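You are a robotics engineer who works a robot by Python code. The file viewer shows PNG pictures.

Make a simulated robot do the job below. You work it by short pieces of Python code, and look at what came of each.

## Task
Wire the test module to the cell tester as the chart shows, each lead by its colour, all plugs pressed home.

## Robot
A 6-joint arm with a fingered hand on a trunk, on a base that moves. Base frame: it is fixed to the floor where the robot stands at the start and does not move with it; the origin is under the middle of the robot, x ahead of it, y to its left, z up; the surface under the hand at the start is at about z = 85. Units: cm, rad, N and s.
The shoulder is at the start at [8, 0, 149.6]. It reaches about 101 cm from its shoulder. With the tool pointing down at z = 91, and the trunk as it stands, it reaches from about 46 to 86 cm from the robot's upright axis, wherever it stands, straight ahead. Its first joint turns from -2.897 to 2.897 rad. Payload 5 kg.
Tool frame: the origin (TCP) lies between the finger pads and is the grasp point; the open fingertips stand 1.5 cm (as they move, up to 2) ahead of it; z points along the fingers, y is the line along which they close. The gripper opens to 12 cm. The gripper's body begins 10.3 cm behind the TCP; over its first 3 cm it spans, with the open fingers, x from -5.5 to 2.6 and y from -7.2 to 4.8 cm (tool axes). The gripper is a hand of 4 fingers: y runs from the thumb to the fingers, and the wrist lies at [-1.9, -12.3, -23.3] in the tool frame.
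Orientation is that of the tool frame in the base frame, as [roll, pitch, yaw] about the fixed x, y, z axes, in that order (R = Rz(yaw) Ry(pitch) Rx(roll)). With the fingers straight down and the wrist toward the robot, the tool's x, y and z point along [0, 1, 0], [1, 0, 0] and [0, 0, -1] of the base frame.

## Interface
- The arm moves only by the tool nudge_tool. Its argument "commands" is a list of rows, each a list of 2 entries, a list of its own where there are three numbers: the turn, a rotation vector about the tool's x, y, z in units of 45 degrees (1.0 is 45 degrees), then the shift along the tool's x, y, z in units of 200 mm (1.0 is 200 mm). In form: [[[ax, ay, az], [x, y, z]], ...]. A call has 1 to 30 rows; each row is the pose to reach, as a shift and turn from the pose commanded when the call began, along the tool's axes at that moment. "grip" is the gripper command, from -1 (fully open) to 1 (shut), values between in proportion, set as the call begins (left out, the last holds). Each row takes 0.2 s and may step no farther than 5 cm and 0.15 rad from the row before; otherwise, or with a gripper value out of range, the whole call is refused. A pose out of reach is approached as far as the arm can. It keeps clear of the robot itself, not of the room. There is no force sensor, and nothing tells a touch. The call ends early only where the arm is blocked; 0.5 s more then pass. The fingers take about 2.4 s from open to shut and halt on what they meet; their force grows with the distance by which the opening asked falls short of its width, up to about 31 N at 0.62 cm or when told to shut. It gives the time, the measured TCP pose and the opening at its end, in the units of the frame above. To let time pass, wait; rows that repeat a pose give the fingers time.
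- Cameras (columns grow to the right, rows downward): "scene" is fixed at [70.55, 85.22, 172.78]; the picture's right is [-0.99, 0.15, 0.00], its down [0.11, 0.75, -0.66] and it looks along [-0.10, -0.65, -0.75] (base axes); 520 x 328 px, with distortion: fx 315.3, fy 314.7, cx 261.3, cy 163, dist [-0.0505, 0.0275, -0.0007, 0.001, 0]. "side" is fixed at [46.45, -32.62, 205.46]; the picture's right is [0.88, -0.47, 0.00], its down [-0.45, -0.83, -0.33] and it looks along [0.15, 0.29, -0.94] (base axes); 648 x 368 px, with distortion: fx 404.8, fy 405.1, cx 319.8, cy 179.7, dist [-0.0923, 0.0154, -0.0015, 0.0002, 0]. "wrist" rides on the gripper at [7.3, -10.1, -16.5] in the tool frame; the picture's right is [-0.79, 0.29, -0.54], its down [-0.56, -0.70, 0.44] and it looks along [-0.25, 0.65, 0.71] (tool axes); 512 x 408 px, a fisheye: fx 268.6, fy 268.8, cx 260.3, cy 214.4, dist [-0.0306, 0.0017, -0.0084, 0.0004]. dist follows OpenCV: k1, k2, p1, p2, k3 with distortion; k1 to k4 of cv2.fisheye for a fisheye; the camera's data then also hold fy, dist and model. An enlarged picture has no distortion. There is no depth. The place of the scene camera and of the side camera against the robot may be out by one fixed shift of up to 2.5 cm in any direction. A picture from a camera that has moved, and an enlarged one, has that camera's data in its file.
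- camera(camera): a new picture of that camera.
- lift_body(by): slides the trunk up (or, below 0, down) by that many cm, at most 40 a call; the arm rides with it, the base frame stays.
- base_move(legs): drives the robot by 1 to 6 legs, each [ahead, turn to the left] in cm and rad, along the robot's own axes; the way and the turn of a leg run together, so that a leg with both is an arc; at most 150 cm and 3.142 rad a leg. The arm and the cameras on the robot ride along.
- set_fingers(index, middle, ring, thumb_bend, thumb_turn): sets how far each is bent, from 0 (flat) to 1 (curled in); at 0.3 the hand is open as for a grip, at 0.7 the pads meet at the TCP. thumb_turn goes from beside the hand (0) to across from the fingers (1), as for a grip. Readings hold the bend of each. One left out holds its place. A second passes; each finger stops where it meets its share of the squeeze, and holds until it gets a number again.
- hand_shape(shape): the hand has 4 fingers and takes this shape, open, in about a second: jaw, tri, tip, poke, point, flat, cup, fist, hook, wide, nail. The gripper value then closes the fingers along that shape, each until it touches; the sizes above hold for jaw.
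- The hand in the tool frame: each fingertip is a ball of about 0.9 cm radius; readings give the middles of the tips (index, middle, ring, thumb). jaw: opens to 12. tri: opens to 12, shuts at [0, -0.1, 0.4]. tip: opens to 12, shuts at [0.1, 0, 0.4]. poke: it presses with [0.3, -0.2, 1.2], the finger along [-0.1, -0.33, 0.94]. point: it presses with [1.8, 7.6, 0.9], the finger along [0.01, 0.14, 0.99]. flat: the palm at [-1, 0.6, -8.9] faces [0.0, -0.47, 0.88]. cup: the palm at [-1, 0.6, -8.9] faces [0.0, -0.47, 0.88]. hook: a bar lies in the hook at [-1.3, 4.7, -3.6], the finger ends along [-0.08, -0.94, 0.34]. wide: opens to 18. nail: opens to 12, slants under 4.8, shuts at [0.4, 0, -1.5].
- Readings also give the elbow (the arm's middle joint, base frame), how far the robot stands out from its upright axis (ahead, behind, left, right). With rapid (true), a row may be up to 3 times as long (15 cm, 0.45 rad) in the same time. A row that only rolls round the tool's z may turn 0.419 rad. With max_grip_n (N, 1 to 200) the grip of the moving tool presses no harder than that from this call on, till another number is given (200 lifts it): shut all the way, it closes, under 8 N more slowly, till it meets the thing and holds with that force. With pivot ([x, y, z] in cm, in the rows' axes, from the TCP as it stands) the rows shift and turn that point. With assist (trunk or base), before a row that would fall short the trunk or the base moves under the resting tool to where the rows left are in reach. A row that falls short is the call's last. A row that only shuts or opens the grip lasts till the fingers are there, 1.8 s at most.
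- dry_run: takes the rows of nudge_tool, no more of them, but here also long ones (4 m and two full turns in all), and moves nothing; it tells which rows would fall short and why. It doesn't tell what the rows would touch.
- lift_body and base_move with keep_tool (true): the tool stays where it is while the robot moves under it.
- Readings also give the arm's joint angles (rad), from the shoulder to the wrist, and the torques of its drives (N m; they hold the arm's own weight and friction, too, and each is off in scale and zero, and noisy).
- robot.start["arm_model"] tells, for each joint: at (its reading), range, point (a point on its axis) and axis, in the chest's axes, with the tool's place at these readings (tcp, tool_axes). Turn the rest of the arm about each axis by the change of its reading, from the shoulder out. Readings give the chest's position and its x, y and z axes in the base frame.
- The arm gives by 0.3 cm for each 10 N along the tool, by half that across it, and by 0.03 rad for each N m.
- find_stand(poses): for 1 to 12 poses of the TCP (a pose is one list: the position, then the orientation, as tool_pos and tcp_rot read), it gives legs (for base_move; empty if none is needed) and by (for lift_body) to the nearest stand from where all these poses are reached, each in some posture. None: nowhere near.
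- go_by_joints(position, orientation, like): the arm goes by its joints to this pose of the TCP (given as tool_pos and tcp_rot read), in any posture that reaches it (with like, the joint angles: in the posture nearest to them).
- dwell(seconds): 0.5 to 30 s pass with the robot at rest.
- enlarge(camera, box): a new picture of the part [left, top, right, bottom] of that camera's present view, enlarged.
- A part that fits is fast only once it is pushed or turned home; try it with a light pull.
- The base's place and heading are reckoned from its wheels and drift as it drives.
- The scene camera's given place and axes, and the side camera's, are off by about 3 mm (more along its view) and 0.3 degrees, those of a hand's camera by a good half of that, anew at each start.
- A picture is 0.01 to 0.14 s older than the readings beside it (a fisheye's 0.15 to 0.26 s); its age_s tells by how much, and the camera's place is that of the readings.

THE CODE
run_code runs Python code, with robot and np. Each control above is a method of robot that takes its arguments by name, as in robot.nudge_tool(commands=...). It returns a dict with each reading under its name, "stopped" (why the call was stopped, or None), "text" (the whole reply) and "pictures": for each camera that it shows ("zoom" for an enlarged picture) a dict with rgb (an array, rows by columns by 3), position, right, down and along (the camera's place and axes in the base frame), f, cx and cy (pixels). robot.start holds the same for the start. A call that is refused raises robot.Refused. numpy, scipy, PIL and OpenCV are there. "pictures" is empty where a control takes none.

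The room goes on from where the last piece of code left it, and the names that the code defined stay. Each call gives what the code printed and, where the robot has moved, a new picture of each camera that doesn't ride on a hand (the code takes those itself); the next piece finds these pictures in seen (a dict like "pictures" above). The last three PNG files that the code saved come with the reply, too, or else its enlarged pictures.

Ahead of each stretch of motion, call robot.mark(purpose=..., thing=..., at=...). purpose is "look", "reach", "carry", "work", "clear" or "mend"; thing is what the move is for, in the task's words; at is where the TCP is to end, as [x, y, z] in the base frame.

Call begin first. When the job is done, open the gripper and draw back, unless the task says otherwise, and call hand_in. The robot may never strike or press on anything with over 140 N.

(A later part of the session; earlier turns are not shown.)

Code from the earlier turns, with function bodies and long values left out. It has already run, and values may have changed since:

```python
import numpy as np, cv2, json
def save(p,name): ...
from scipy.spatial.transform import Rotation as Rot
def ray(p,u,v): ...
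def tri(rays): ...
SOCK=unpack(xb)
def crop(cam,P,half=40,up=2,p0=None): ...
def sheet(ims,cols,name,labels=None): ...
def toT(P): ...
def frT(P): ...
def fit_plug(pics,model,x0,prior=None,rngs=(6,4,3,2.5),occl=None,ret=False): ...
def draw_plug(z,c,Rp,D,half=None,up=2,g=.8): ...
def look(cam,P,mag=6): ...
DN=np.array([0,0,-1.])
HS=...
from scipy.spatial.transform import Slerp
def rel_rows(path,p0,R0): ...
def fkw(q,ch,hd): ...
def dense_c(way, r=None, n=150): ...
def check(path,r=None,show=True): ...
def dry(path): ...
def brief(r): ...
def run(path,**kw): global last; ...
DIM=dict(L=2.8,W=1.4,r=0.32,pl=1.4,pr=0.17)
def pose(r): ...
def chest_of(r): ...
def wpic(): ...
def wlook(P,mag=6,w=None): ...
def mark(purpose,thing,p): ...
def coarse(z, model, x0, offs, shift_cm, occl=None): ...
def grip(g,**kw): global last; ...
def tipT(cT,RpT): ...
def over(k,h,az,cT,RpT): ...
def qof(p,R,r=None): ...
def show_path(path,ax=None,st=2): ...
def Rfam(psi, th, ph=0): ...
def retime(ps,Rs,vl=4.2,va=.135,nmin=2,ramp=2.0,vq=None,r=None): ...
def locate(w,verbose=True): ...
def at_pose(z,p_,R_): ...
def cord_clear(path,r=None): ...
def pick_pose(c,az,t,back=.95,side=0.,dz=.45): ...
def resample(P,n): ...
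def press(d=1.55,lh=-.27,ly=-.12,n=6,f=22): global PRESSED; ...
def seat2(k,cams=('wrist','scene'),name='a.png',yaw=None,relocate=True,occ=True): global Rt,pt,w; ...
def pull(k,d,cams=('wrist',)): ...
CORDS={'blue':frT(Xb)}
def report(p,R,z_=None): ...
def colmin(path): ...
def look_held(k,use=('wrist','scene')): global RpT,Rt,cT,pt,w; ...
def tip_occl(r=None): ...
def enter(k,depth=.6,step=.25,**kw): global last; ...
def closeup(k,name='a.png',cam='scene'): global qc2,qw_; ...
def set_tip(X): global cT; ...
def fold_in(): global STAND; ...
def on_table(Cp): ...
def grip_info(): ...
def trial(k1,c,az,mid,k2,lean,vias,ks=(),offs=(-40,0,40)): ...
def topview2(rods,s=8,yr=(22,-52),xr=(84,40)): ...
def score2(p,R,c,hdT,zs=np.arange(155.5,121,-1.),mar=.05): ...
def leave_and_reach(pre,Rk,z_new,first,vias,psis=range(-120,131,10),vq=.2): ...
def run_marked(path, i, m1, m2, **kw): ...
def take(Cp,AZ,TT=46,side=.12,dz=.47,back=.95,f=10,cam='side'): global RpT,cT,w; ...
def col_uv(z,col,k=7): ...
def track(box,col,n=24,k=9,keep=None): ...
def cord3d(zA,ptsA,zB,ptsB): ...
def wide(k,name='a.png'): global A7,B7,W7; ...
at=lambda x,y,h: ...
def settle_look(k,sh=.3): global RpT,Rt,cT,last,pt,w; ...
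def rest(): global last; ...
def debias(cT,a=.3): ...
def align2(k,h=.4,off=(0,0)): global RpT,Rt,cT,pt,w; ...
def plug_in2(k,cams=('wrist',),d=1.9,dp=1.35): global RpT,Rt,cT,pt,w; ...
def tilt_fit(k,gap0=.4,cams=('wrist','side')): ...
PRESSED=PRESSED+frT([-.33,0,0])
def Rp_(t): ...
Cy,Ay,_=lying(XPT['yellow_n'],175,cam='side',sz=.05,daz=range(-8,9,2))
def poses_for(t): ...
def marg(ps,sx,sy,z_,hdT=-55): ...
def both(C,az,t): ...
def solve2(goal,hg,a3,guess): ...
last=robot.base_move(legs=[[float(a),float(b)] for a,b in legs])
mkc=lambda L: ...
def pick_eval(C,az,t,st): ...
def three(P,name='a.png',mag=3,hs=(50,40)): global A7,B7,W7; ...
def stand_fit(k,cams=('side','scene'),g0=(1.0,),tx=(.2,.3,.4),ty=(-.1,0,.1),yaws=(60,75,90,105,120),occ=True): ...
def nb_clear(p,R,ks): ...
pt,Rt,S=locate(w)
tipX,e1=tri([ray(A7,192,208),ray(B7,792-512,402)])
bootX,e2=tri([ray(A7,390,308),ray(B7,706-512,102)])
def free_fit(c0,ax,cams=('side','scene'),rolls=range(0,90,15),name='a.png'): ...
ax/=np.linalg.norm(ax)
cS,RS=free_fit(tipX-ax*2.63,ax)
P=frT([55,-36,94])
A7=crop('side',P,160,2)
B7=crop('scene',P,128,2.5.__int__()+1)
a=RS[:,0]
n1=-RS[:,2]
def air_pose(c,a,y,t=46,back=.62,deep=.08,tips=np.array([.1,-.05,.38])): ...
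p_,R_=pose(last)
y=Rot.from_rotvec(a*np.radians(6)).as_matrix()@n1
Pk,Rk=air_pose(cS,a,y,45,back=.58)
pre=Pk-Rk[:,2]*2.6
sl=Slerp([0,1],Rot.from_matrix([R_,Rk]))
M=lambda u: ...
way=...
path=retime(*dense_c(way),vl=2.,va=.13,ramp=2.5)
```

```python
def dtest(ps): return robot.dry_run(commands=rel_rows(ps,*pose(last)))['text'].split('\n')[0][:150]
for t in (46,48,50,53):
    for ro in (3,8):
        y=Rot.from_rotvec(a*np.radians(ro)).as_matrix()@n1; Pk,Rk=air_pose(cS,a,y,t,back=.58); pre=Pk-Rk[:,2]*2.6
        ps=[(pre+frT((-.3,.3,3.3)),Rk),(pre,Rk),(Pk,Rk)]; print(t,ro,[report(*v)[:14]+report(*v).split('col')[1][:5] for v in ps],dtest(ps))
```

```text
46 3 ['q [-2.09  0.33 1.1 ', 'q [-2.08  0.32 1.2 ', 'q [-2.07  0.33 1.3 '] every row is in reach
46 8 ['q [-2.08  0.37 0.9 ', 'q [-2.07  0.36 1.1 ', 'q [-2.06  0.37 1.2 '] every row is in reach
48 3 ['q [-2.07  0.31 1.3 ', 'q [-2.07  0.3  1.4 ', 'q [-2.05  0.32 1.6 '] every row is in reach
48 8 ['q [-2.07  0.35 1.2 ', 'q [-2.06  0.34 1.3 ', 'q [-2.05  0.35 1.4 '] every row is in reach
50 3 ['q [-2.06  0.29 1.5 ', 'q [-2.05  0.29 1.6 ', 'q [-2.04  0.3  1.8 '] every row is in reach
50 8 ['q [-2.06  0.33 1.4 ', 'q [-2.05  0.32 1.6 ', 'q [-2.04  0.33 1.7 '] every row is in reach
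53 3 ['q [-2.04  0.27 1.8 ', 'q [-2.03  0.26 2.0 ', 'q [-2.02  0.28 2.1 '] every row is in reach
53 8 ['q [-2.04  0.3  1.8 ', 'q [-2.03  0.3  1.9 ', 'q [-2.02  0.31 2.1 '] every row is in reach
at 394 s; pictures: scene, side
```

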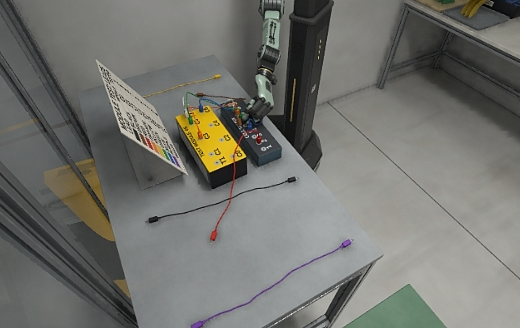

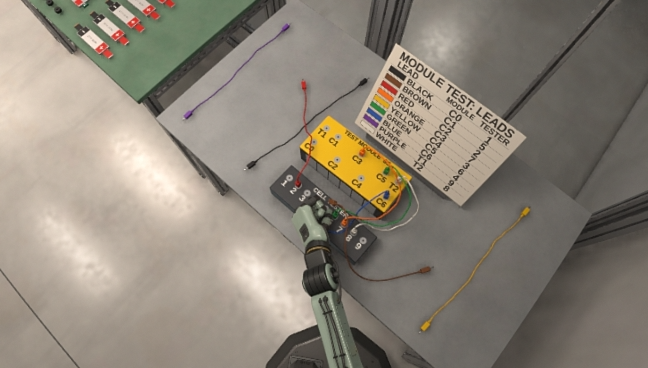

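```python
y=Rot.from_rotvec(a*np.radians(6)).as_matrix()@n1; Pk,Rk=air_pose(cS,a,y,49,back=.58); pre=Pk-Rk[:,2]*2.6
qa=qof(p_,R_); qe=qof(pre,Rk); ch,hd=chest_of(last); M=lambda u:fkw(qa+(qe-qa)*u,ch,hd)[1]
way=[(p_-R_[:,2]*2.6+[0,0,.4],R_),(frT((51.5,-28,100)),M(.3)),(frT((53.8,-28.6,102.2)),M(.68)),(pre+frT((-.5,-.1,3.3)),M(.96)),(pre,Rk)]
path=retime(*dense_c(way),vl=2.,va=.13,ramp=2.5); check(path); print(colmin(path))
CB=frT(resample(np.array([(57.15,-30.3,95.43),(57.01,-31.75,96.45),(56.4,-33,97),(55.7,-34.3,97.1),(54.63,-35.54,97.07),(53.07,-36.7,96.25),(50.29,-38.65,94.37),(48.9,-40,93.2)]),20)[0])
for p,R in path+[(Pk,Rk)]:
    A=np.c_[HS[:,:3]@R.T+p,HS[:,3]]; B=cS+np.outer([-1,0,1],a)
    print(toT(p).round(1),nb_clear(p,R,['4','6']),'brown %.1f cord %.1f'%((np.linalg.norm(A[:,None,:3]-B[None],axis=2)-A[:,3:]).min()-.7,(np.linalg.norm(A[:,None,:3]-CB[None],axis=2)-A[:,3:]).min()-.2))
dry(path)
```

```text
rows 17 joint margin 0.78 at 6 max dq 0.15 {'table': 7.9, 'mod': 4.6, 'tes': 2.0, 'chart': 24.4, 'arm': 17.0} q end [-2.06  0.32  0.    1.37 -0.72 -1.12  0.93]
1.5
[ 53.7 -27.5  93.5] {'4': 0.18, '6': 0.16} brown 1.6 cord 2.9
[ 52.8 -27.5  94.2] {'4': 0.88, '6': 0.76} brown 2.4 cord 3.3
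[ 51.9 -27.6  95.8] {'4': 2.06, '6': 1.94} brown 3.6 cord 4.0
[ 51.7 -27.7  97.5] {'4': 3.02, '6': 2.87} brown 4.6 cord 4.6
[ 51.5 -27.9  98.9] {'4': 4.12, '6': 3.94} brown 5.7 cord 5.0
[ 51.5 -28.   99.9] {'4': 5.0, '6': 4.81} brown 6.5 cord 5.5
[ 51.7 -28.1 100.7] {'4': 5.64, '6': 5.36} brown 6.8 cord 5.7
[ 52.1 -28.3 101.3] {'4': 6.19, '6': 5.71} brown 7.0 cord 5.8
[ 52.8 -28.4 101.8] {'4': 6.67, '6': 5.93} brown 7.1 cord 5.8
[ 53.5 -28.5 102.1] {'4': 7.03, '6': 6.0} brown 7.1 cord 5.6
[ 54.1 -28.6 102.2] {'4': 7.19, '6': 5.87} brown 6.9 cord 5.4
[ 54.7 -28.7 101.7] {'4': 7.06, '6': 5.33} brown 6.4 cord 4.9
[ 55.3 -28.8 100.9] {'4': 6.69, '6': 4.46} brown 5.4 cord 4.1
[ 55.9 -28.8  99.8] {'4': 5.74, '6': 3.38} brown 4.2 cord 3.3
[ 56.3 -28.7  97.9] {'4': 4.67, '6': 1.8} brown 2.5 cord 2.1
[ 56.4 -28.7  96.8] {'4': 4.24, '6': 1.07} brown 1.6 cord 1.6
[ 56.4 -28.7  96.4] {'4': 4.11, '6': 0.91} brown 1.3 cord 1.5
[ 57.1 -28.7  93.9] {'4': 3.6, '6': 0.22} brown 0.3 cord 0.6
every row is in reach
fingertips at the last pose, as now bent (base frame): [[62.9, -7.8, 96.3], [60.6, -10.5, 101.6], [61.2, -12.7, 102.6], [60.3, -9.7, 95.5]]
at 394 s; pictures: scene, side
```

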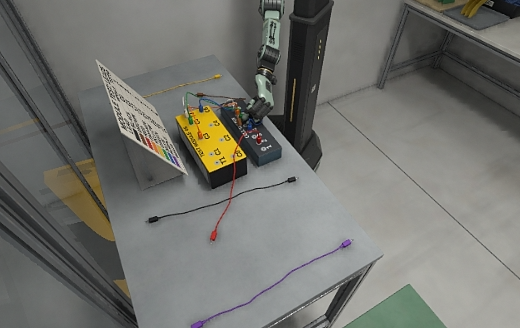

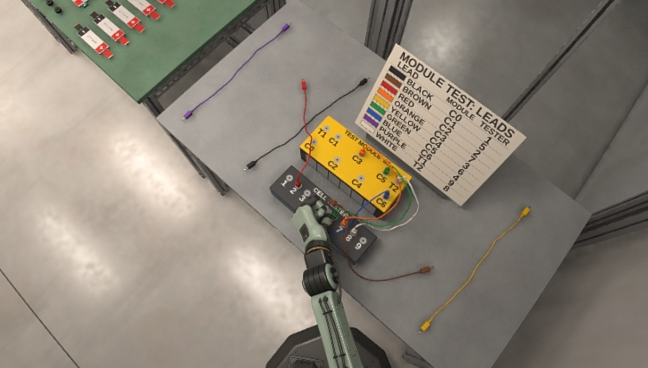

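```python
mark('mend','pinch the loose brown plug anew',Pk); run(path,grip=.65,max_grip_n=8); rest(); print(last['fingertips'])
w=wpic(); pt,Rt,S=locate(w); three(cS,'b.png')
def air_fit(cS,RS,cams=('wrist','scene'),name='a.png',sh=.4):
    p_,R_=pose(last); occl=[((C-p_)@R_@Rt.T+pt,r_) for C,r_ in tip_occl()]
    zs=[at_pose(wlook(p_+R_@Rt.T@(cS+RS[:,0]*.5-pt),6,w),pt,Rt) if c=='wrist' else look(c,cS) for c in cams]
    model=lambda x:(x[:3],RS@Rot.from_rotvec(x[3:]).as_matrix(),DIM)
    s,x,d=coarse(zs[0],model,np.r_[cS,0,0,0],[np.r_[0,0,0,0,a,b] for a in (-.06,0,.06) for b in (-.06,0,.06)],sh,occl); x[:3]+=d[0]*zs[0]['right']+d[1]*zs[0]['down']
    x,rms=fit_plug(zs,model,x,prior=lambda x:np.r_[(x[:3]-cS)/.3,x[3:]/.15],rngs=(3,3,2.5,2),occl=occl); c,Rp,D=model(x)
    print(toT(c).round(2),toT(Rp.T).round(2).tolist(),'rms %.2f'%rms)
    sheet([draw_plug(z,c,Rp,D,half=220,up=1,g=.6)[:440,:440] if k=='wrist' else draw_plug(z,c,Rp,D,half=55,up=4,g=.6) for z,k in zip(zs,cams)],len(cams),name); return c,Rp
c2,R2=air_fit(cS,RS)
```

```text
t 397.7 T [ 56.53 -28.73  96.45] gap 2.16 tips [0.11, 1.83, 0.55] [-0.02, -2.08, 0.35] q [-2.056, 0.312, 0.0, 1.374, -0.723, -1.117, 0.93] stopped None
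  err [ 0.1  -0.04  0.04] [0.009 0.    0.002]
[[0.11, 1.83, 0.55], [-1.13, -0.48, -5.51], [-3.31, -0.77, -6.5], [-0.02, -2.08, 0.35]]
locate dT [ 0.06 -0.1   0.03] [-0.003  0.002  0.002] {'T1': 0.003, 'C1': 0.003, 'C0': 0.01, 'C2': 0.005, '1': 0.002, '3': 0.006}
[ 57.13 -28.18  93.1 ] [[0.06, 0.65, -0.76], [0.52, -0.67, -0.53], [-0.85, -0.36, -0.38]] rms 0.60
at 398 s; pictures: scene, side, b.png, a.png
```

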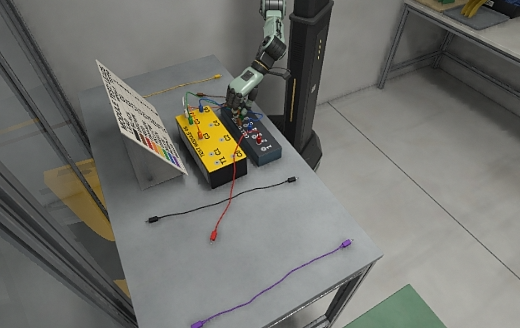

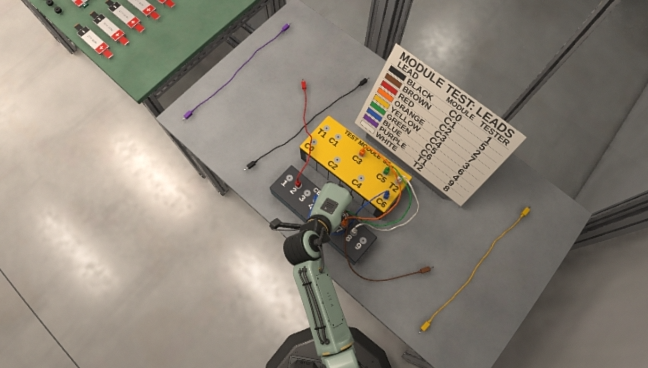

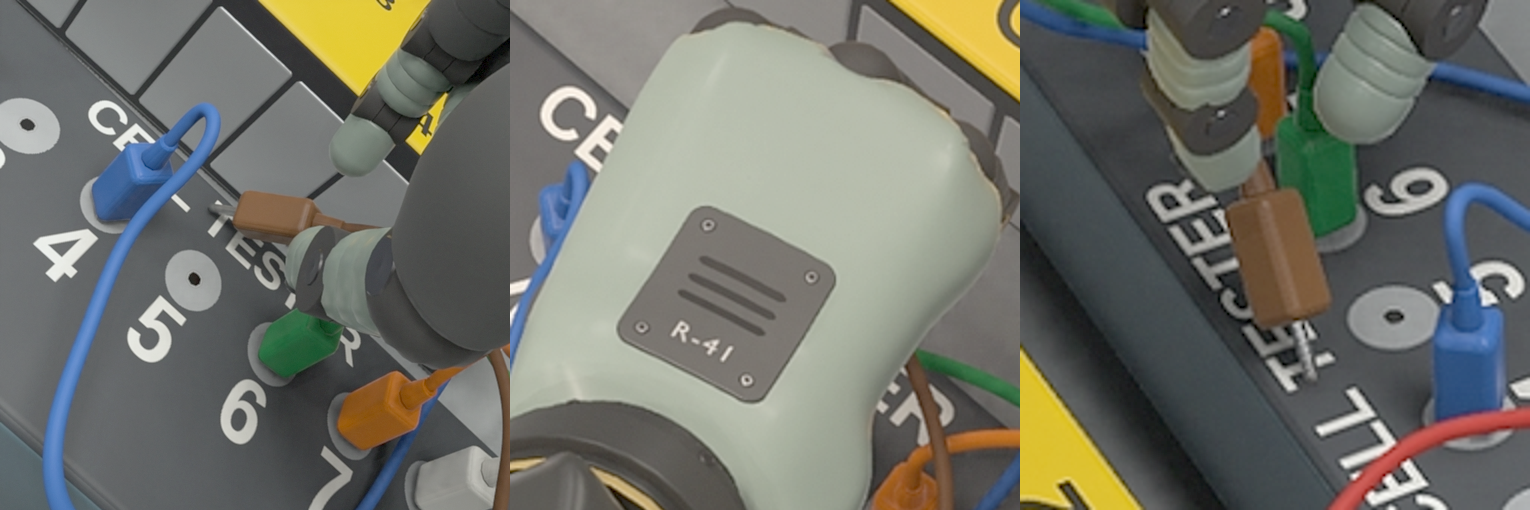

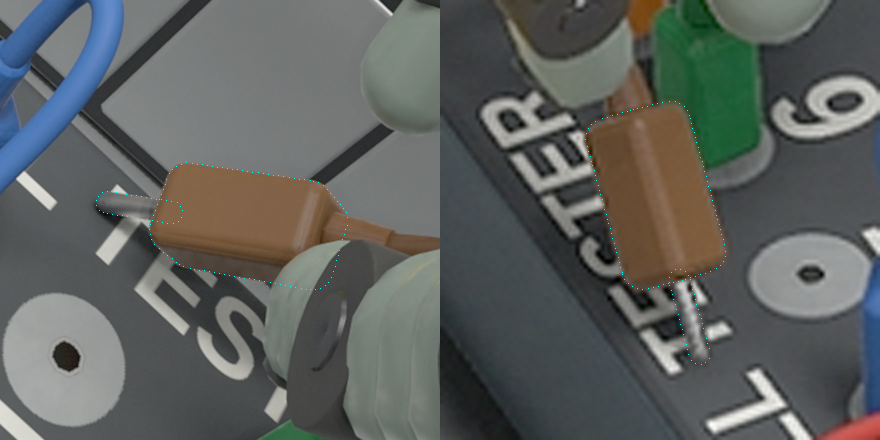

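```python
cS,RS=c2,R2; a=RS[:,0]; Pk,Rk=air_pose(cS,a,frT([.91,.29,.30]),49,back=.55,deep=.08,tips=np.array([.15,-.17,.42])); print(toT(Pk),nb_clear(Pk,Rk,['6']))
path=retime([pt,Pk-Rk[:,2]*1.3,Pk],[Rt,Rk,Rk],vl=.7,va=.06,ramp=1.5); rows=rel_rows(path,pt,Rt); t_=robot.dry_run(commands=rows)['text'][:60]; print(t_)
if t_.startswith('every'):
    last=robot.nudge_tool(commands=rows); brief(last); print(last['joint torques'])
    grip(1,max_grip_n=10); rest(); w=wpic(); pt,Rt,S=locate(w); c3,R3=air_fit(cS,RS); cT=Rt.T@(c3-pt); RpT=Rt.T@R3
    if RpT[1,1]<.7:
        for k_ in range(1,4):
            Q=RpT@Rot.from_rotvec([k_*np.pi/2,0,0]).as_matrix()
            if Q[1,1]>.7: RpT=Q; break
    print(cT.round(2),RpT.round(2)); grip_info(); three(cS,'b.png')
```

```text
[ 57.189 -28.702  93.927] {'6': 0.07}
every row is in reach
fingertips at the last pose, as now be
t 399.8 T [ 57.07 -28.67  93.73] gap 2.16 tips [0.11, 1.83, 0.55] [-0.02, -2.08, 0.35] q [-2.056, 0.295, 0.0, 1.292, -0.803, -0.988, 0.991] stopped None
[0.4, 19.18, -0.57, 11.28, -0.98, 0.95, 0.2]
t 401.3 T [ 57.06 -28.66  93.76] gap 1.07 tips [0.24, 1.3, 0.53] [-0.03, -1.51, 0.28] q [-2.056, 0.295, 0.0, 1.292, -0.803, -0.988, 0.991] stopped None
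locate dT [ 0.1  -0.09  0.1 ] [-0.002 -0.     0.003] {'T1': 0.002, 'C1': 0.006, 'C2': 0.003, '1': 0.002, '3': 0.004, '9': 0.002}
[ 57.   -28.2   93.09] [[0.01, 0.66, -0.75], [0.52, -0.65, -0.56], [-0.85, -0.39, -0.35]] rms 0.60
[ 0.62 -0.24  0.69] [[ 0.68  0.12 -0.72]
 [-0.04  0.99  0.12]
 [ 0.73 -0.05  0.68]]
tips in plug frame [[-0.44, 1.49, 0.36], [-0.69, -1.32, 0.03]]
at 402 s; pictures: scene, side, a.png, b.png
```

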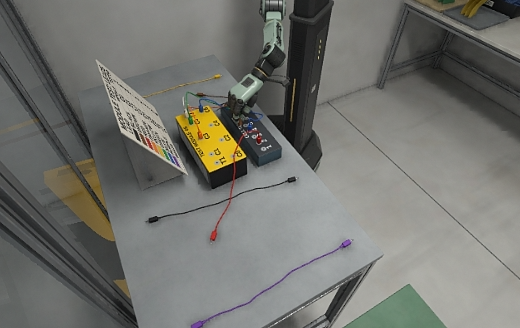

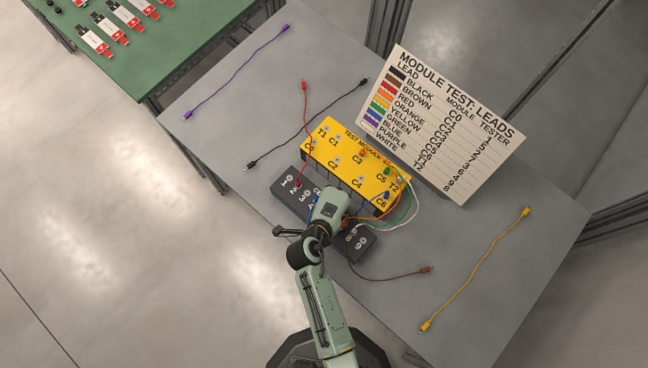

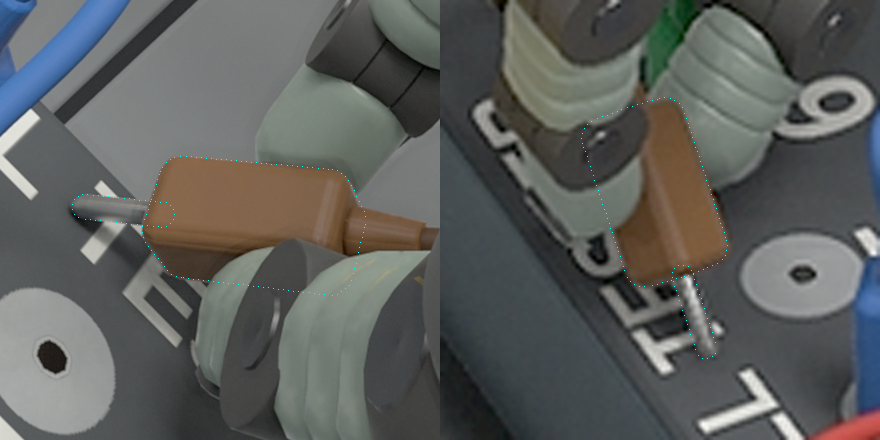

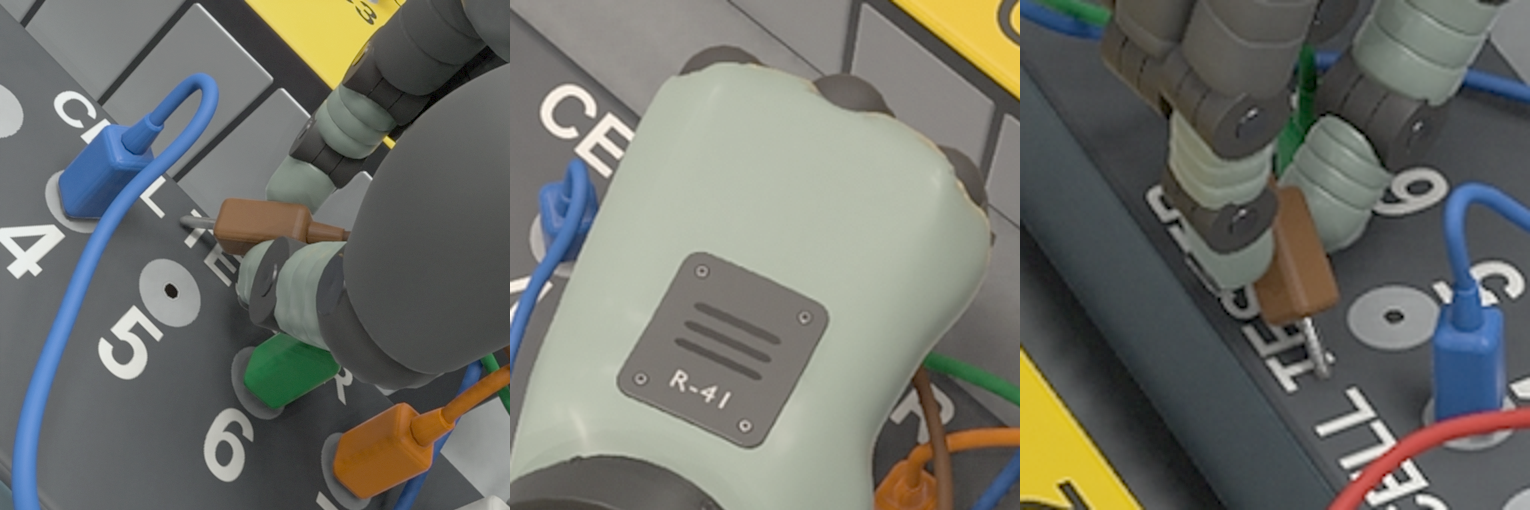

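```python
RpT=RpT@np.diag([1,-1,-1]); grip_info(); fold_in(); p_,R_=pose(last)
pe,Re=over('5',1.5,180,cT,RpT); qa=qof(p_,R_); qe=qof(pe,Re); ch,hd=chest_of(last); M=lambda u:fkw(qa+(qe-qa)*u,ch,hd)[1]
way=[(p_-R_[:,2]*1.6+[0,0,.3],R_),(frT((56,-28.3,97.6)),M(.3)),(frT((55,-27.7,97.9)),M(.75)),(pe+frT((.3,0,1.)),Re),(pe,Re)]
path=retime(*dense_c(way),vl=1.2,va=.13,ramp=2.); check(path); print(colmin(path))
for p,R in path: print(toT(p).round(1),toT(p+R@tipT(cT,RpT)).round(1),nb_clear(p,R,['4','6']))
print(dtest(path)); print(nb_clear(*over('5',-1.4,180,cT,RpT),['4','6']),report(*over('5',-1.4,180,cT,RpT)))
```

```text
tips in plug frame [[-0.44, -1.49, -0.36], [-0.69, 1.32, -0.03]]
rows 15 joint margin 0.80 at 1 max dq 0.18 {'table': 8.1, 'mod': 3.3, 'tes': 2.3, 'chart': 23.2, 'arm': 19.1} q end [-1.97  0.18  0.    1.5  -0.14 -0.72 -0.8 ]
1.5
[ 57.1 -28.7  94. ] [ 56.9 -26.4  91.2] {'4': 3.75, '6': 0.05}
[ 56.8 -28.8  94.9] [ 56.7 -26.4  92. ] {'4': 3.81, '6': 0.32}
[ 56.5 -28.8  96. ] [ 56.3 -26.5  93.1] {'4': 4.18, '6': 0.53}
[ 56.3 -28.6  96.9] [ 55.8 -26.6  93.8] {'4': 4.44, '6': 0.85}
[ 56.1 -28.4  97.4] [ 55.5 -26.7  94.2] {'4': 4.24, '6': 1.23}
[ 56.  -28.3  97.6] [ 55.2 -26.8  94.3] {'4': 3.94, '6': 1.44}
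[ 55.7 -28.1  97.7] [ 54.9 -27.   94.3] {'4': 3.61, '6': 1.53}
[ 55.4 -28.   97.8] [ 54.6 -27.1  94.3] {'4': 3.29, '6': 1.62}
[ 55.2 -27.9  97.9] [ 54.4 -27.3  94.3] {'4': 2.99, '6': 1.72}
[ 55.  -27.8  97.9] [ 54.3 -27.4  94.2] {'4': 2.74, '6': 1.82}
[ 55.  -27.6  97.9] [ 54.5 -27.5  94.2] {'4': 2.51, '6': 1.91}
[ 55.  -27.4  97.7] [ 54.8 -27.4  94. ] {'4': 2.18, '6': 1.94}
[ 55.1 -27.3  97.3] [ 55.  -27.4  93.6] {'4': 1.68, '6': 1.78}
[ 54.9 -27.3  96.5] [ 54.9 -27.5  92.8] {'4': 1.0, '6': 1.22}
[ 54.8 -27.3  96.2] [ 54.8 -27.5  92.5] {'4': 0.79, '6': 1.05}
every row is in reach
{'4': -0.45, '6': -0.1} q [-1.97  0.19  0.    1.42 -0.15 -0.63 -0.78] m 0.89 col 3.5 {'table': 7.8, 'mod': 8.1, 'tes': 1.9, 'chart': 27.7, 'arm': 17.5}{'blue': -0.4, 'white': 7.0, 'green': 0.5, 'orange': 3.6}
at 402 s; pictures: scene, side
```

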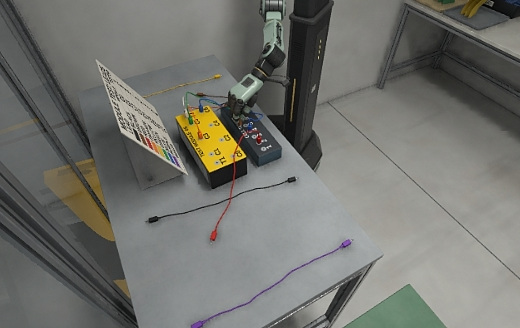

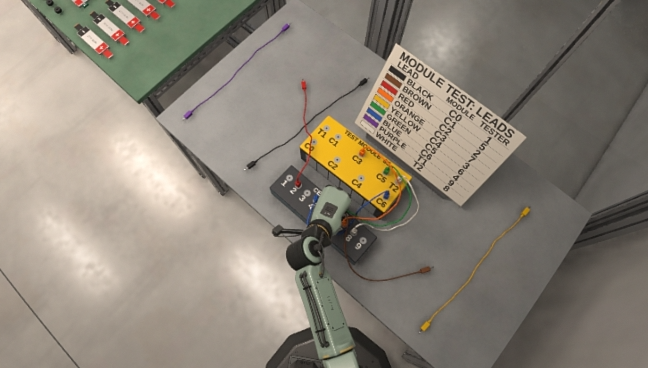

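```python
def HSc():
    H=HS.copy(); T=np.array(last['fingertips'])
    for i in range(len(H)):
        x,y,z,r=H[i]
        if abs(x)<.7 and z>-6:
            wgt=np.clip(1+(z-.4)/10,0,1); H[i,:3]+=wgt*((T[0]-[0,1.9,.4]) if y>0 else (T[3]-[0,-1.9,.4]))
    return H
def nb2(p,R,ks):
    global HS
    k_=HS; HS=HSc(); o=nb_clear(p,R,ks); HS=k_; return o
for lean in (172,176,180,184,188,192): print(lean,nb2(*over('5',-1.4,lean,cT,RpT),['4','6']),nb2(*over('5',-1.7,lean,cT,RpT),['4','6']))
```

```text
172 {'4': -0.23, '6': 0.38} {'4': -0.4, '6': 0.33}
176 {'4': -0.17, '6': 0.32} {'4': -0.27, '6': 0.23}
180 {'4': -0.09, '6': 0.25} {'4': -0.15, '6': 0.12}
184 {'4': 0.01, '6': 0.16} {'4': -0.05, '6': 0.02}
188 {'4': 0.12, '6': 0.08} {'4': 0.06, '6': -0.06}
192 {'4': 0.22, '6': -0.06} {'4': 0.19, '6': -0.12}
at 402 s; pictures: none, as the robot has not moved
```

```python
pe,Re=over('5',1.2,186,cT,RpT); qe=qof(pe,Re)
way=[(p_-R_[:,2]*1.6+[0,0,.3],R_),(frT((56,-28.3,97.4)),M(.3)),(frT((55.1,-27.7,97.6)),M(.75)),(pe+frT((.2,0,1.)),Re),(pe,Re)]
path=retime(*dense_c(way),vl=1.2,va=.13,ramp=2.); check(path); t_=dtest(path); print(t_)
if t_.startswith('every'):
    mark('mend','brown plug back over socket 5',pe); run(path,grip=1,max_grip_n=15); rest(); look_held('5',('wrist','scene')); grip_info()
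```

```text
rows 16 joint margin 0.80 at 1 max dq 0.19 {'table': 8.1, 'mod': 3.3, 'tes': 2.3, 'chart': 23.2, 'arm': 19.1} q end [-1.92  0.17  0.    1.51  0.05 -0.7  -1.02]
every row is in reach
t 405.5 T [ 54.81 -27.31  96.07] gap 1.06 tips [0.23, 1.2, 0.5] [-0.03, -1.51, 0.28] q [-1.925, 0.175, 0.0, 1.508, 0.052, -0.71, -1.028] stopped None
  err [ 0.06 -0.05  0.15] [-0.002 -0.004  0.005]
locate dT [-0.06  0.2   0.03] [-0.002 -0.002 -0.001] {'C4': 0.001, '1': 0.005, '3': 0.005}
refit c [ 0.61 -0.25  0.7 ] moved [-0.   -0.02  0.01] pitch 46.9 yaw -2.1 rms 0.46 score 0.86
multi c [ 0.61 -0.25  0.69] pitch 45.2 yaw -3.1 roll -6.4 rms 0.45 key err []
tip - socket (T) [-0.08  0.08  1.4 ] axis [-0.03  -0.021 -0.999]
model: wrist tip [168. 230.] side back [756. 207.] scene tip ball [1258.  318.]
tips in plug frame [[-0.48, -1.4, -0.29], [-0.67, 1.31, -0.02]]
at 406 s; pictures: scene, side, a.png
```

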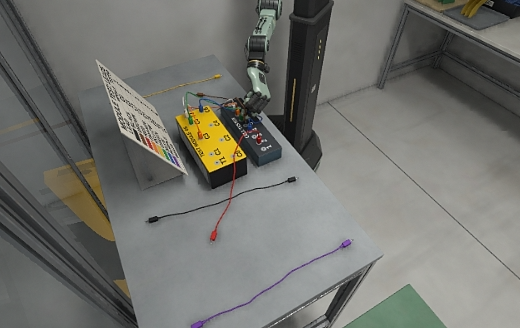

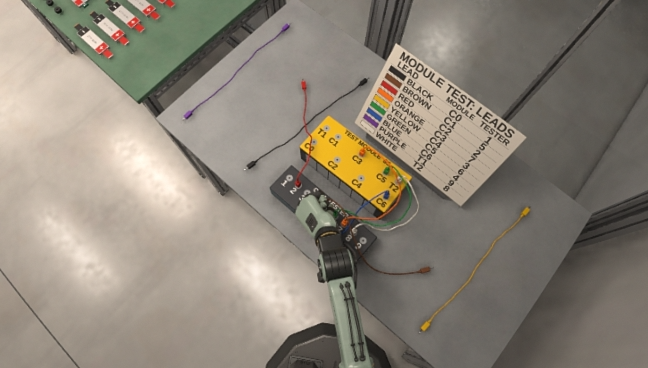

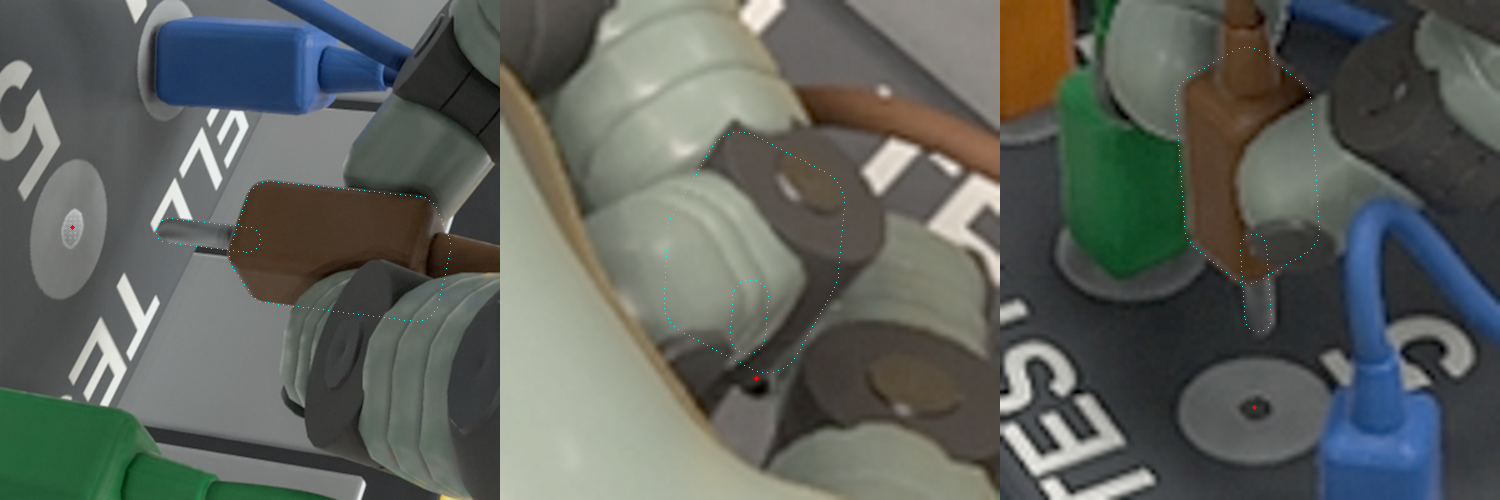

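```python
mark('work','plug brown into 5',SOCK['5']+[0,0,4.]); align2('5',h=.35)
```

```text
t 406.8 T [ 54.73 -27.56  95.01] gap 1.06 tips [0.23, 1.2, 0.5] [-0.03, -1.51, 0.28] q [-1.929, 0.155, 0.0, 1.48, 0.044, -0.627, -1.028] stopped None
  tq [0.43, 16.26, -0.59, 11.36, 0.55, 1.66, 0.13]
t 407.3 T [ 54.74 -27.56  95.03] gap 1.06 tips [0.23, 1.2, 0.5] [-0.03, -1.51, 0.28] q [-1.927, 0.155, 0.0, 1.482, 0.045, -0.628, -1.03] stopped None
locate dT [-0.07  0.32 -0.06] [-0.     0.    -0.002] {'1': 0.004, '3': 0.004}
refit c [ 0.6  -0.25  0.69] moved [-0. -0.  0.] pitch 45.2 yaw -2.9 rms 0.53 score 0.83
tip - socket (T) [-0.06  0.04  0.26] axis [-0.005  0.008 -1.   ]
model: wrist tip [169. 230.] side back [758. 215.] scene tip ball [1258.  312.]
tip - socket [-0.06  0.04  0.26] axis [-0.005  0.008 -1.   ]
at 407 s; pictures: scene, side, a.png, b.png
```

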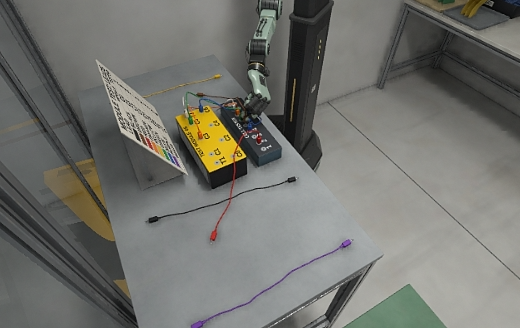

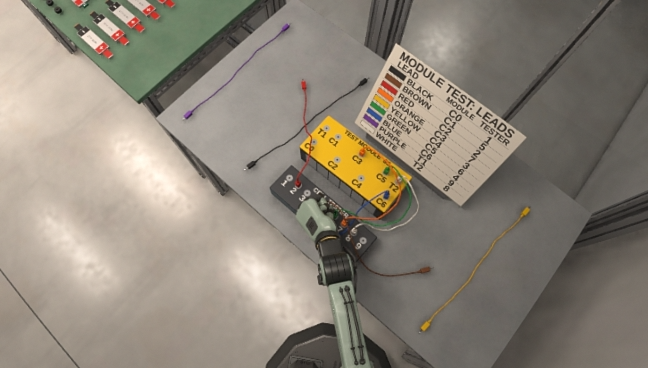

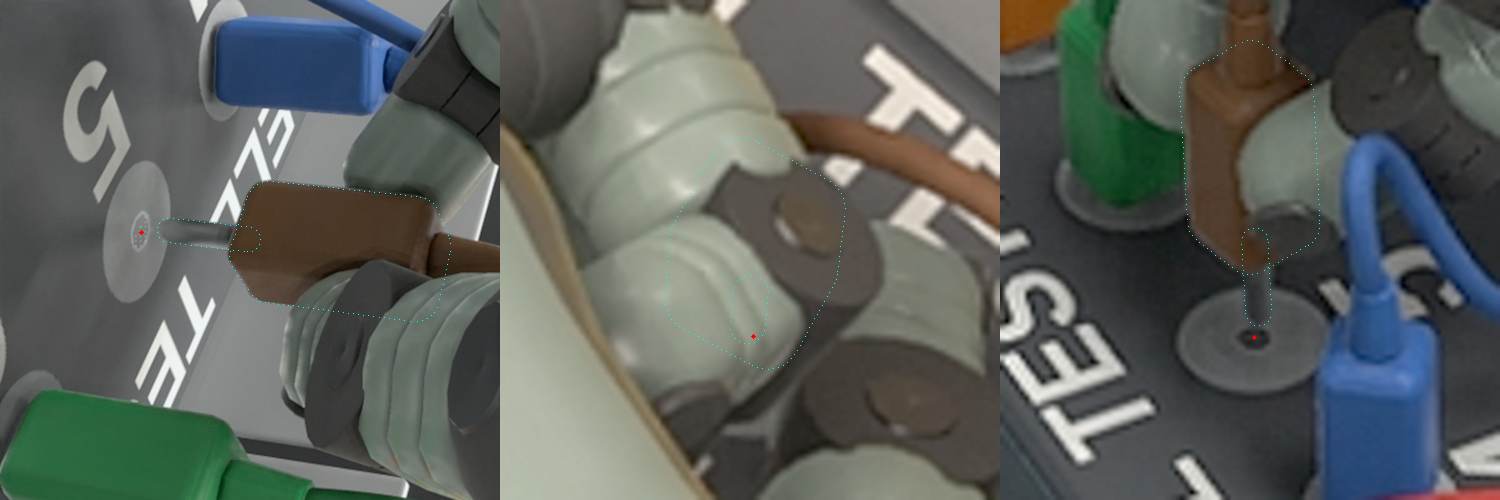

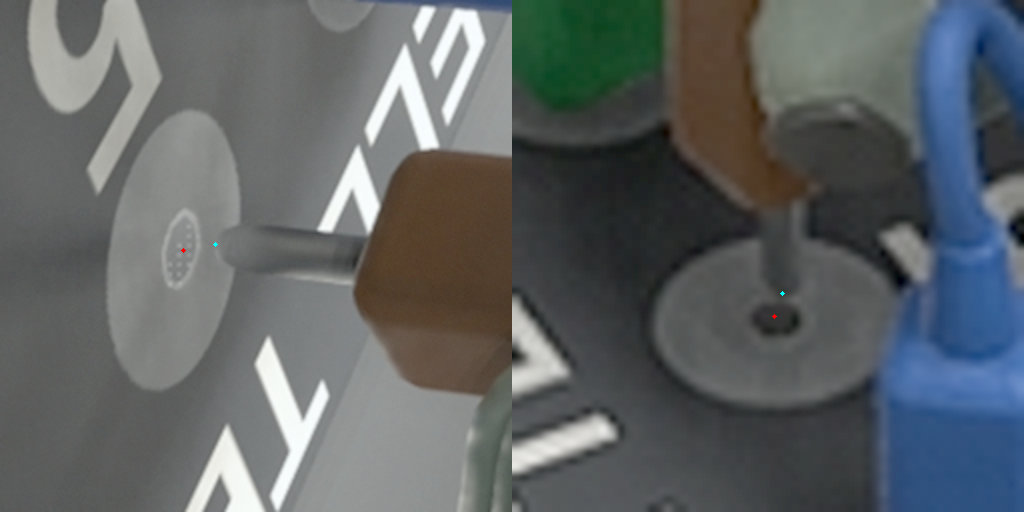

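```python
enter('5',.7); TOT=np.zeros(3)
def step_press(d,lh,ly,n=3,f=20):
    global TOT
    press(d,lh,ly,n,f); TOT=TOT+PRESSED; rest(); print(last['joint torques'],np.array(last['fingertips'])[[0,3]].tolist())
def tilt_look(k,gap,cams=('wrist','scene')):
    global w,pt,Rt
    w=wpic(); pt,Rt,S=locate(w,False); x=tilt_fit(k,gap,cams); closeup(k,'b.png'); return x
step_press(.55,-.1,-.17); x=tilt_look('5',.75)
```

```text
t 408.6 T [ 54.75 -27.29  94.1 ] gap 1.06 tips [0.23, 1.2, 0.5] [-0.03, -1.51, 0.28] q [-1.932, 0.161, 0.0, 1.449, 0.033, -0.599, -1.026] stopped None
t 409.7 T [ 54.77 -27.37  93.74] gap 0.99 tips [0.23, 1.2, 0.5] [-0.1, -1.43, 0.31] q [-1.927, 0.159, 0.0, 1.438, 0.044, -0.581, -1.035] stopped None
  tq [0.62, 12.84, -0.61, 8.8, 0.17, 0.75, 0.27]
[0.99, 13.02, -0.75, 8.64, 0.24, 0.65, 0.24] [[0.23, 1.2, 0.5], [-0.1, -1.43, 0.31]]
gap 0.60 yaw 104 top leans (x,y) 0.024 0.029 shift [ 0.   -0.01] rms 0.51
tip - socket [ 0.07  0.06 -0.89] axis [ 0.005  0.008 -1.   ]
at 410 s; pictures: scene, side, a.png, b.png
```

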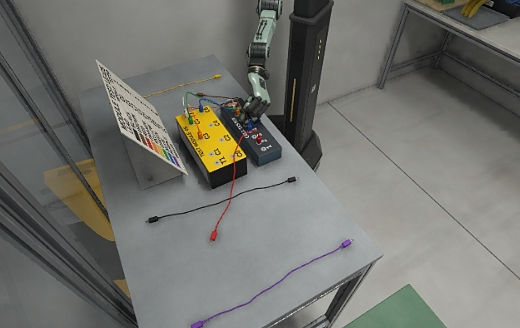

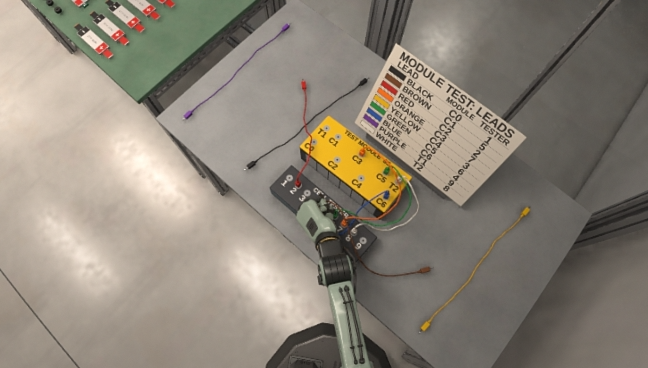

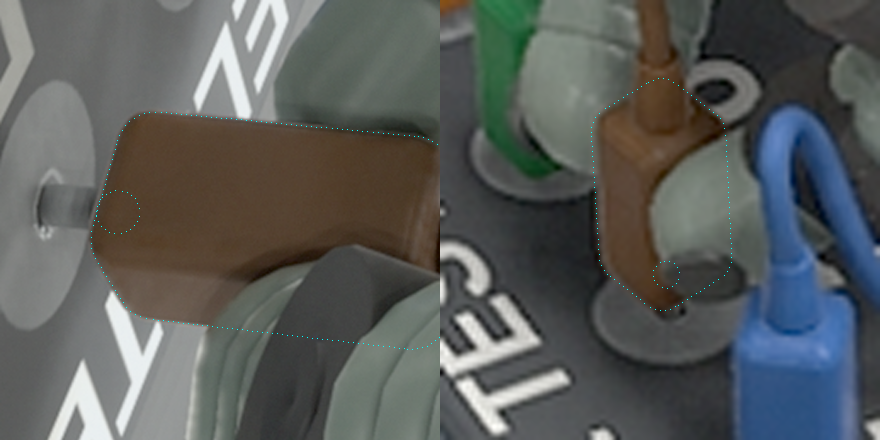

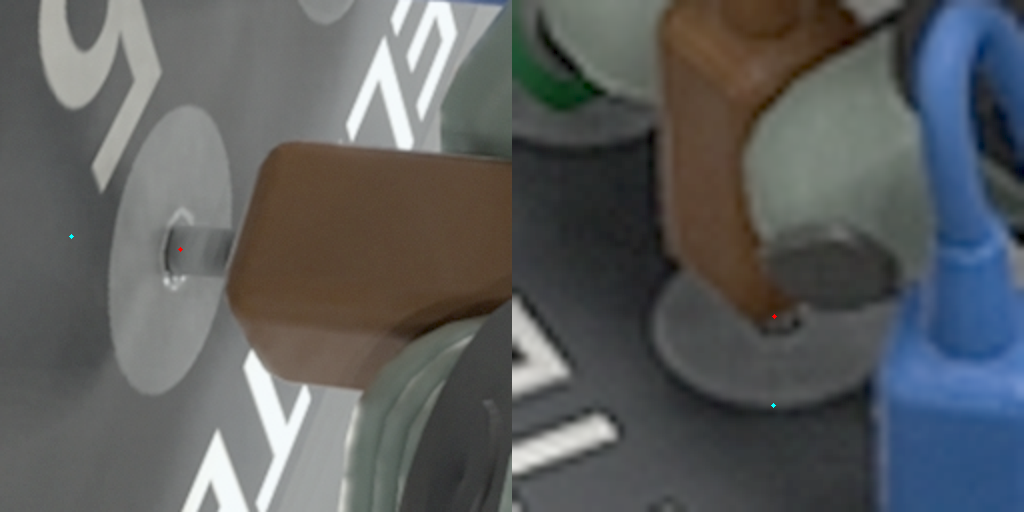

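```python
step_press(1.25,-.1,-.2,n=5,f=22); g=seat2('5',('wrist','scene'),name='b.png')
```

```text
t 411.4 T [ 54.78 -27.45  93.16] gap 0.93 tips [0.21, 1.3, 0.51] [-0.25, -1.33, 0.23] q [-1.927, 0.161, 0.0, 1.41, 0.045, -0.55, -1.038] stopped None
  tq [3.09, 7.26, -0.62, 2.94, -0.28, -1.31, 0.35]
[4.48, 7.29, -0.74, 3.55, -0.53, -1.28, 0.25] [[0.21, 1.3, 0.51], [-0.26, -1.32, 0.16]]
seat 5 wrist gap 0.05 yaw 104 rms 0.64 score 0.98
seat 5 scene gap -0.06 yaw 100 rms 0.42 score 1.00
at 412 s; pictures: scene, side, b.png
```

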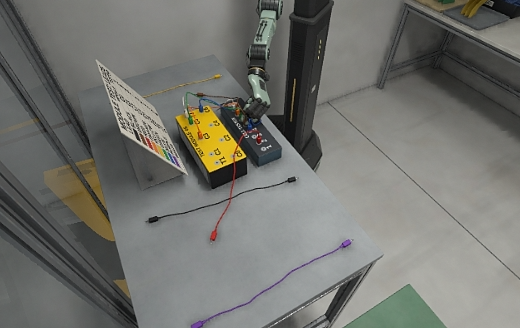

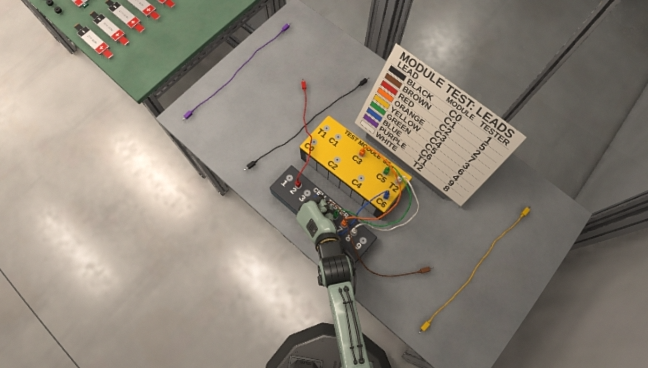

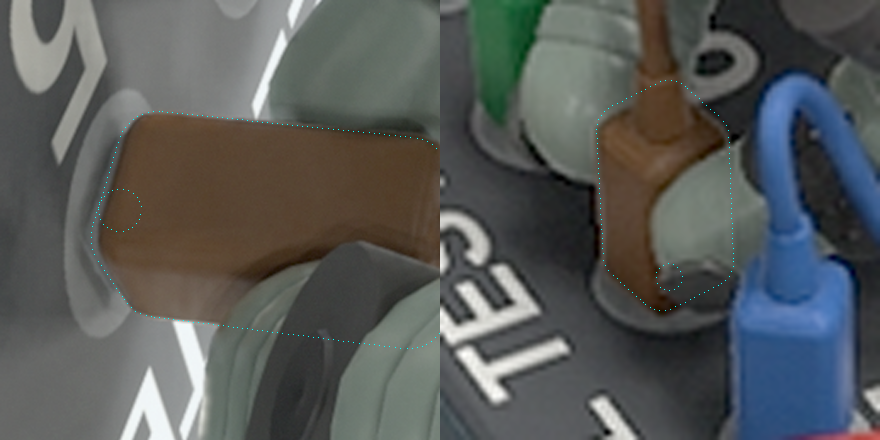

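```python
step_press(.3,0,0,n=2,f=22); g=seat2('5',('wrist','scene'),name='b.png')
if g[0]<.08:
    PRESSED=TOT; g=pull('5',1.5,('wrist','scene'))
```

```text
t 412.4 T [ 54.8  -27.5   93.06] gap 0.9 tips [0.21, 1.3, 0.51] [-0.26, -1.32, 0.16] q [-1.927, 0.161, 0.0, 1.408, 0.04, -0.548, -1.033] stopped None
  tq [3.67, 5.9, -0.55, 1.66, -0.33, -1.7, 0.36]
[3.89, 5.76, -0.82, 1.63, -0.23, -1.69, 0.27] [[0.21, 1.3, 0.51], [-0.26, -1.32, 0.16]]
seat 5 wrist gap 0.04 yaw 104 rms 0.63 score 0.98
seat 5 scene gap -0.04 yaw 99 rms 0.36 score 1.00
t 414.0 T [ 54.69 -27.34  93.23] gap 0.78 tips [0.32, 1.32, 0.45] [-0.01, -1.46, 0.27] q [-1.932, 0.161, 0.0, 1.428, 0.035, -0.578, -1.026] stopped None
  tq [0.55, 16.76, -0.7, 11.99, 0.33, 1.83, 0.2]
seat 5 wrist gap -0.02 yaw 98 rms 1.43 score 0.69
seat 5 scene gap 0.01 yaw 98 rms 0.42 score 1.00
at 414 s; pictures: scene, side, b.png, a.png
```

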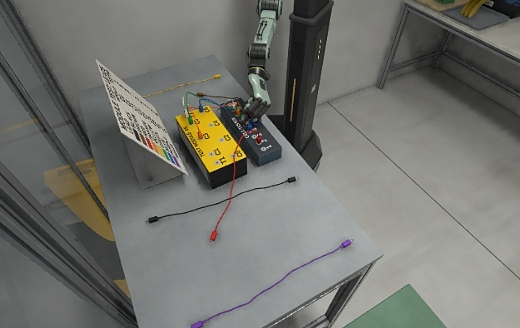

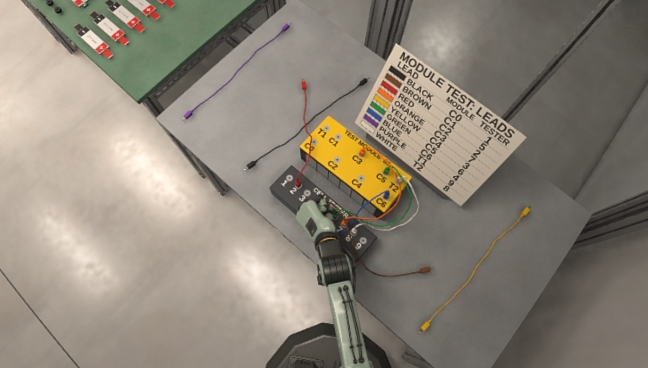

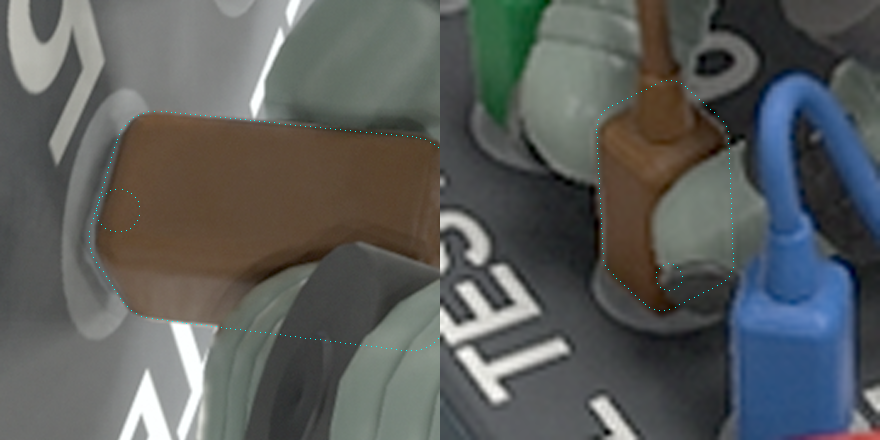

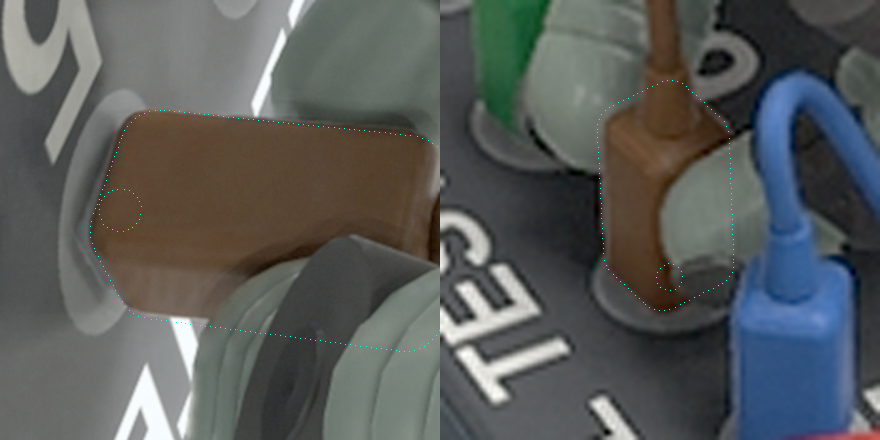

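```python
Cy2=Cy.copy(); TT=44; Pk,Rk=pick_pose(Cy2,175.5,TT); pre=Pk-Rk[:,2]*2.2+[0,0,.6]; print(report(pre,Rk)); p_,R_=pose(last)
CORDS['brown']=frT(resample(np.array([(54.8,-27.45,94.6),(55.2,-28.5,97.2),(55.6,-31.5,97.6),(55.2,-34.3,97.2),(53.07,-36.7,96.25),(50.29,-38.65,94.37),(48.5,-42,91.5),(48.5,-47,86.5),(52,-53,85.4),(59,-59,85.7),(62.5,-62.3,85.8)]),40)[0])
way=[(p_-R_[:,2]*2.4+[0,0,.1],R_),(p_+frT((-4,-.6,6)),R_),(frT((51,-36,105)),Rfam(90,-35,-3)),(frT((52,-52,104)),Rfam(80,0,-6)),(frT((52.5,-66,96.5)),Rfam(76,33,-6)),(pre,Rk)]
path=retime(*dense_c(way),vl=4,vq=.17,ramp=3); check(path); cord_clear(path); print(colmin(path),dtest(path))
print([nb2(p,R,['4','6']) for p,R in path[:4]]); show_path(path,None,2)
```

```text
q [-0.87  0.51  0.    0.7   0.65 -1.92 -1.36] m 0.09 col 12.0 {'table': 2.9, 'mod': 25.9, 'tes': 21.8, 'chart': 23.0, 'arm': 14.4}{'blue': 29.7, 'white': 20.8, 'green': 22.1, 'orange': 25.9}
rows 22 joint margin 0.02 at 17 max dq 0.16 {'table': 2.9, 'mod': 8.5, 'tes': 2.3, 'chart': 23.0, 'arm': 14.4} q end [-0.87  0.51  0.    0.7   0.65 -1.92 -1.36]
  cord blue [0, -1, 1, 1, 3, 6, 8, 10, 13, 14, 16, 18, 20, 22, 24, 26, 27, 28, 29, 29, 30, 30]
  cord green [1, 1, 3, 5, 7, 8, 10, 11, 13, 13, 14, 15, 16, 16, 18, 19, 20, 21, 22, 22, 22, 22]
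  cord orange [3, 4, 5, 6, 7, 8, 8, 9, 11, 13, 15, 17, 19, 20, 22, 23, 24, 25, 25, 26, 26, 26]
  cord brown [1, 2, 3, 4, 6, 7, 8, 8, 9, 11, 13, 15, 16, 14, 13, 12, 11, 9, 8, 8, 7, 7]
3.2 every row is in reach
[{'4': 0.52, '6': 0.34}, {'4': 1.64, '6': 1.28}, {'4': 3.86, '6': 3.39}, {'4': 6.46, '6': 5.74}]
   [ 54.2 -27.4  93.7]  z [ 0.7   0.11 -0.71]
   [ 51.2 -27.8  97.7]  z [ 0.7   0.11 -0.71]
   [ 50.8 -31.4 103.3]  z [ 0.63  0.08 -0.77]
   [ 51.1 -37.9 105. ]  z [ 0.51  0.05 -0.86]
   [ 51.5 -44.5 104.7]  z [ 0.29  0.07 -0.96]
   [ 52.  -51.2 104.1]  z [ 0.05  0.1  -0.99]
   [ 52.3 -57.8 102.2]  z [-0.19  0.15 -0.97]
   [ 52.5 -63.9  98.3]  z [-0.41  0.21 -0.89]
   [ 52.3 -67.8  94.5]  z [-0.56  0.18 -0.8 ]
   [ 51.6 -70.   90.7]  z [-0.65  0.1  -0.75]
   [ 51.1 -70.9  88.7]  z [-0.69  0.06 -0.72]
   [ 51.  -71.   88.5]  z [-0.69  0.05 -0.72]
at 414 s; pictures: scene, side
```

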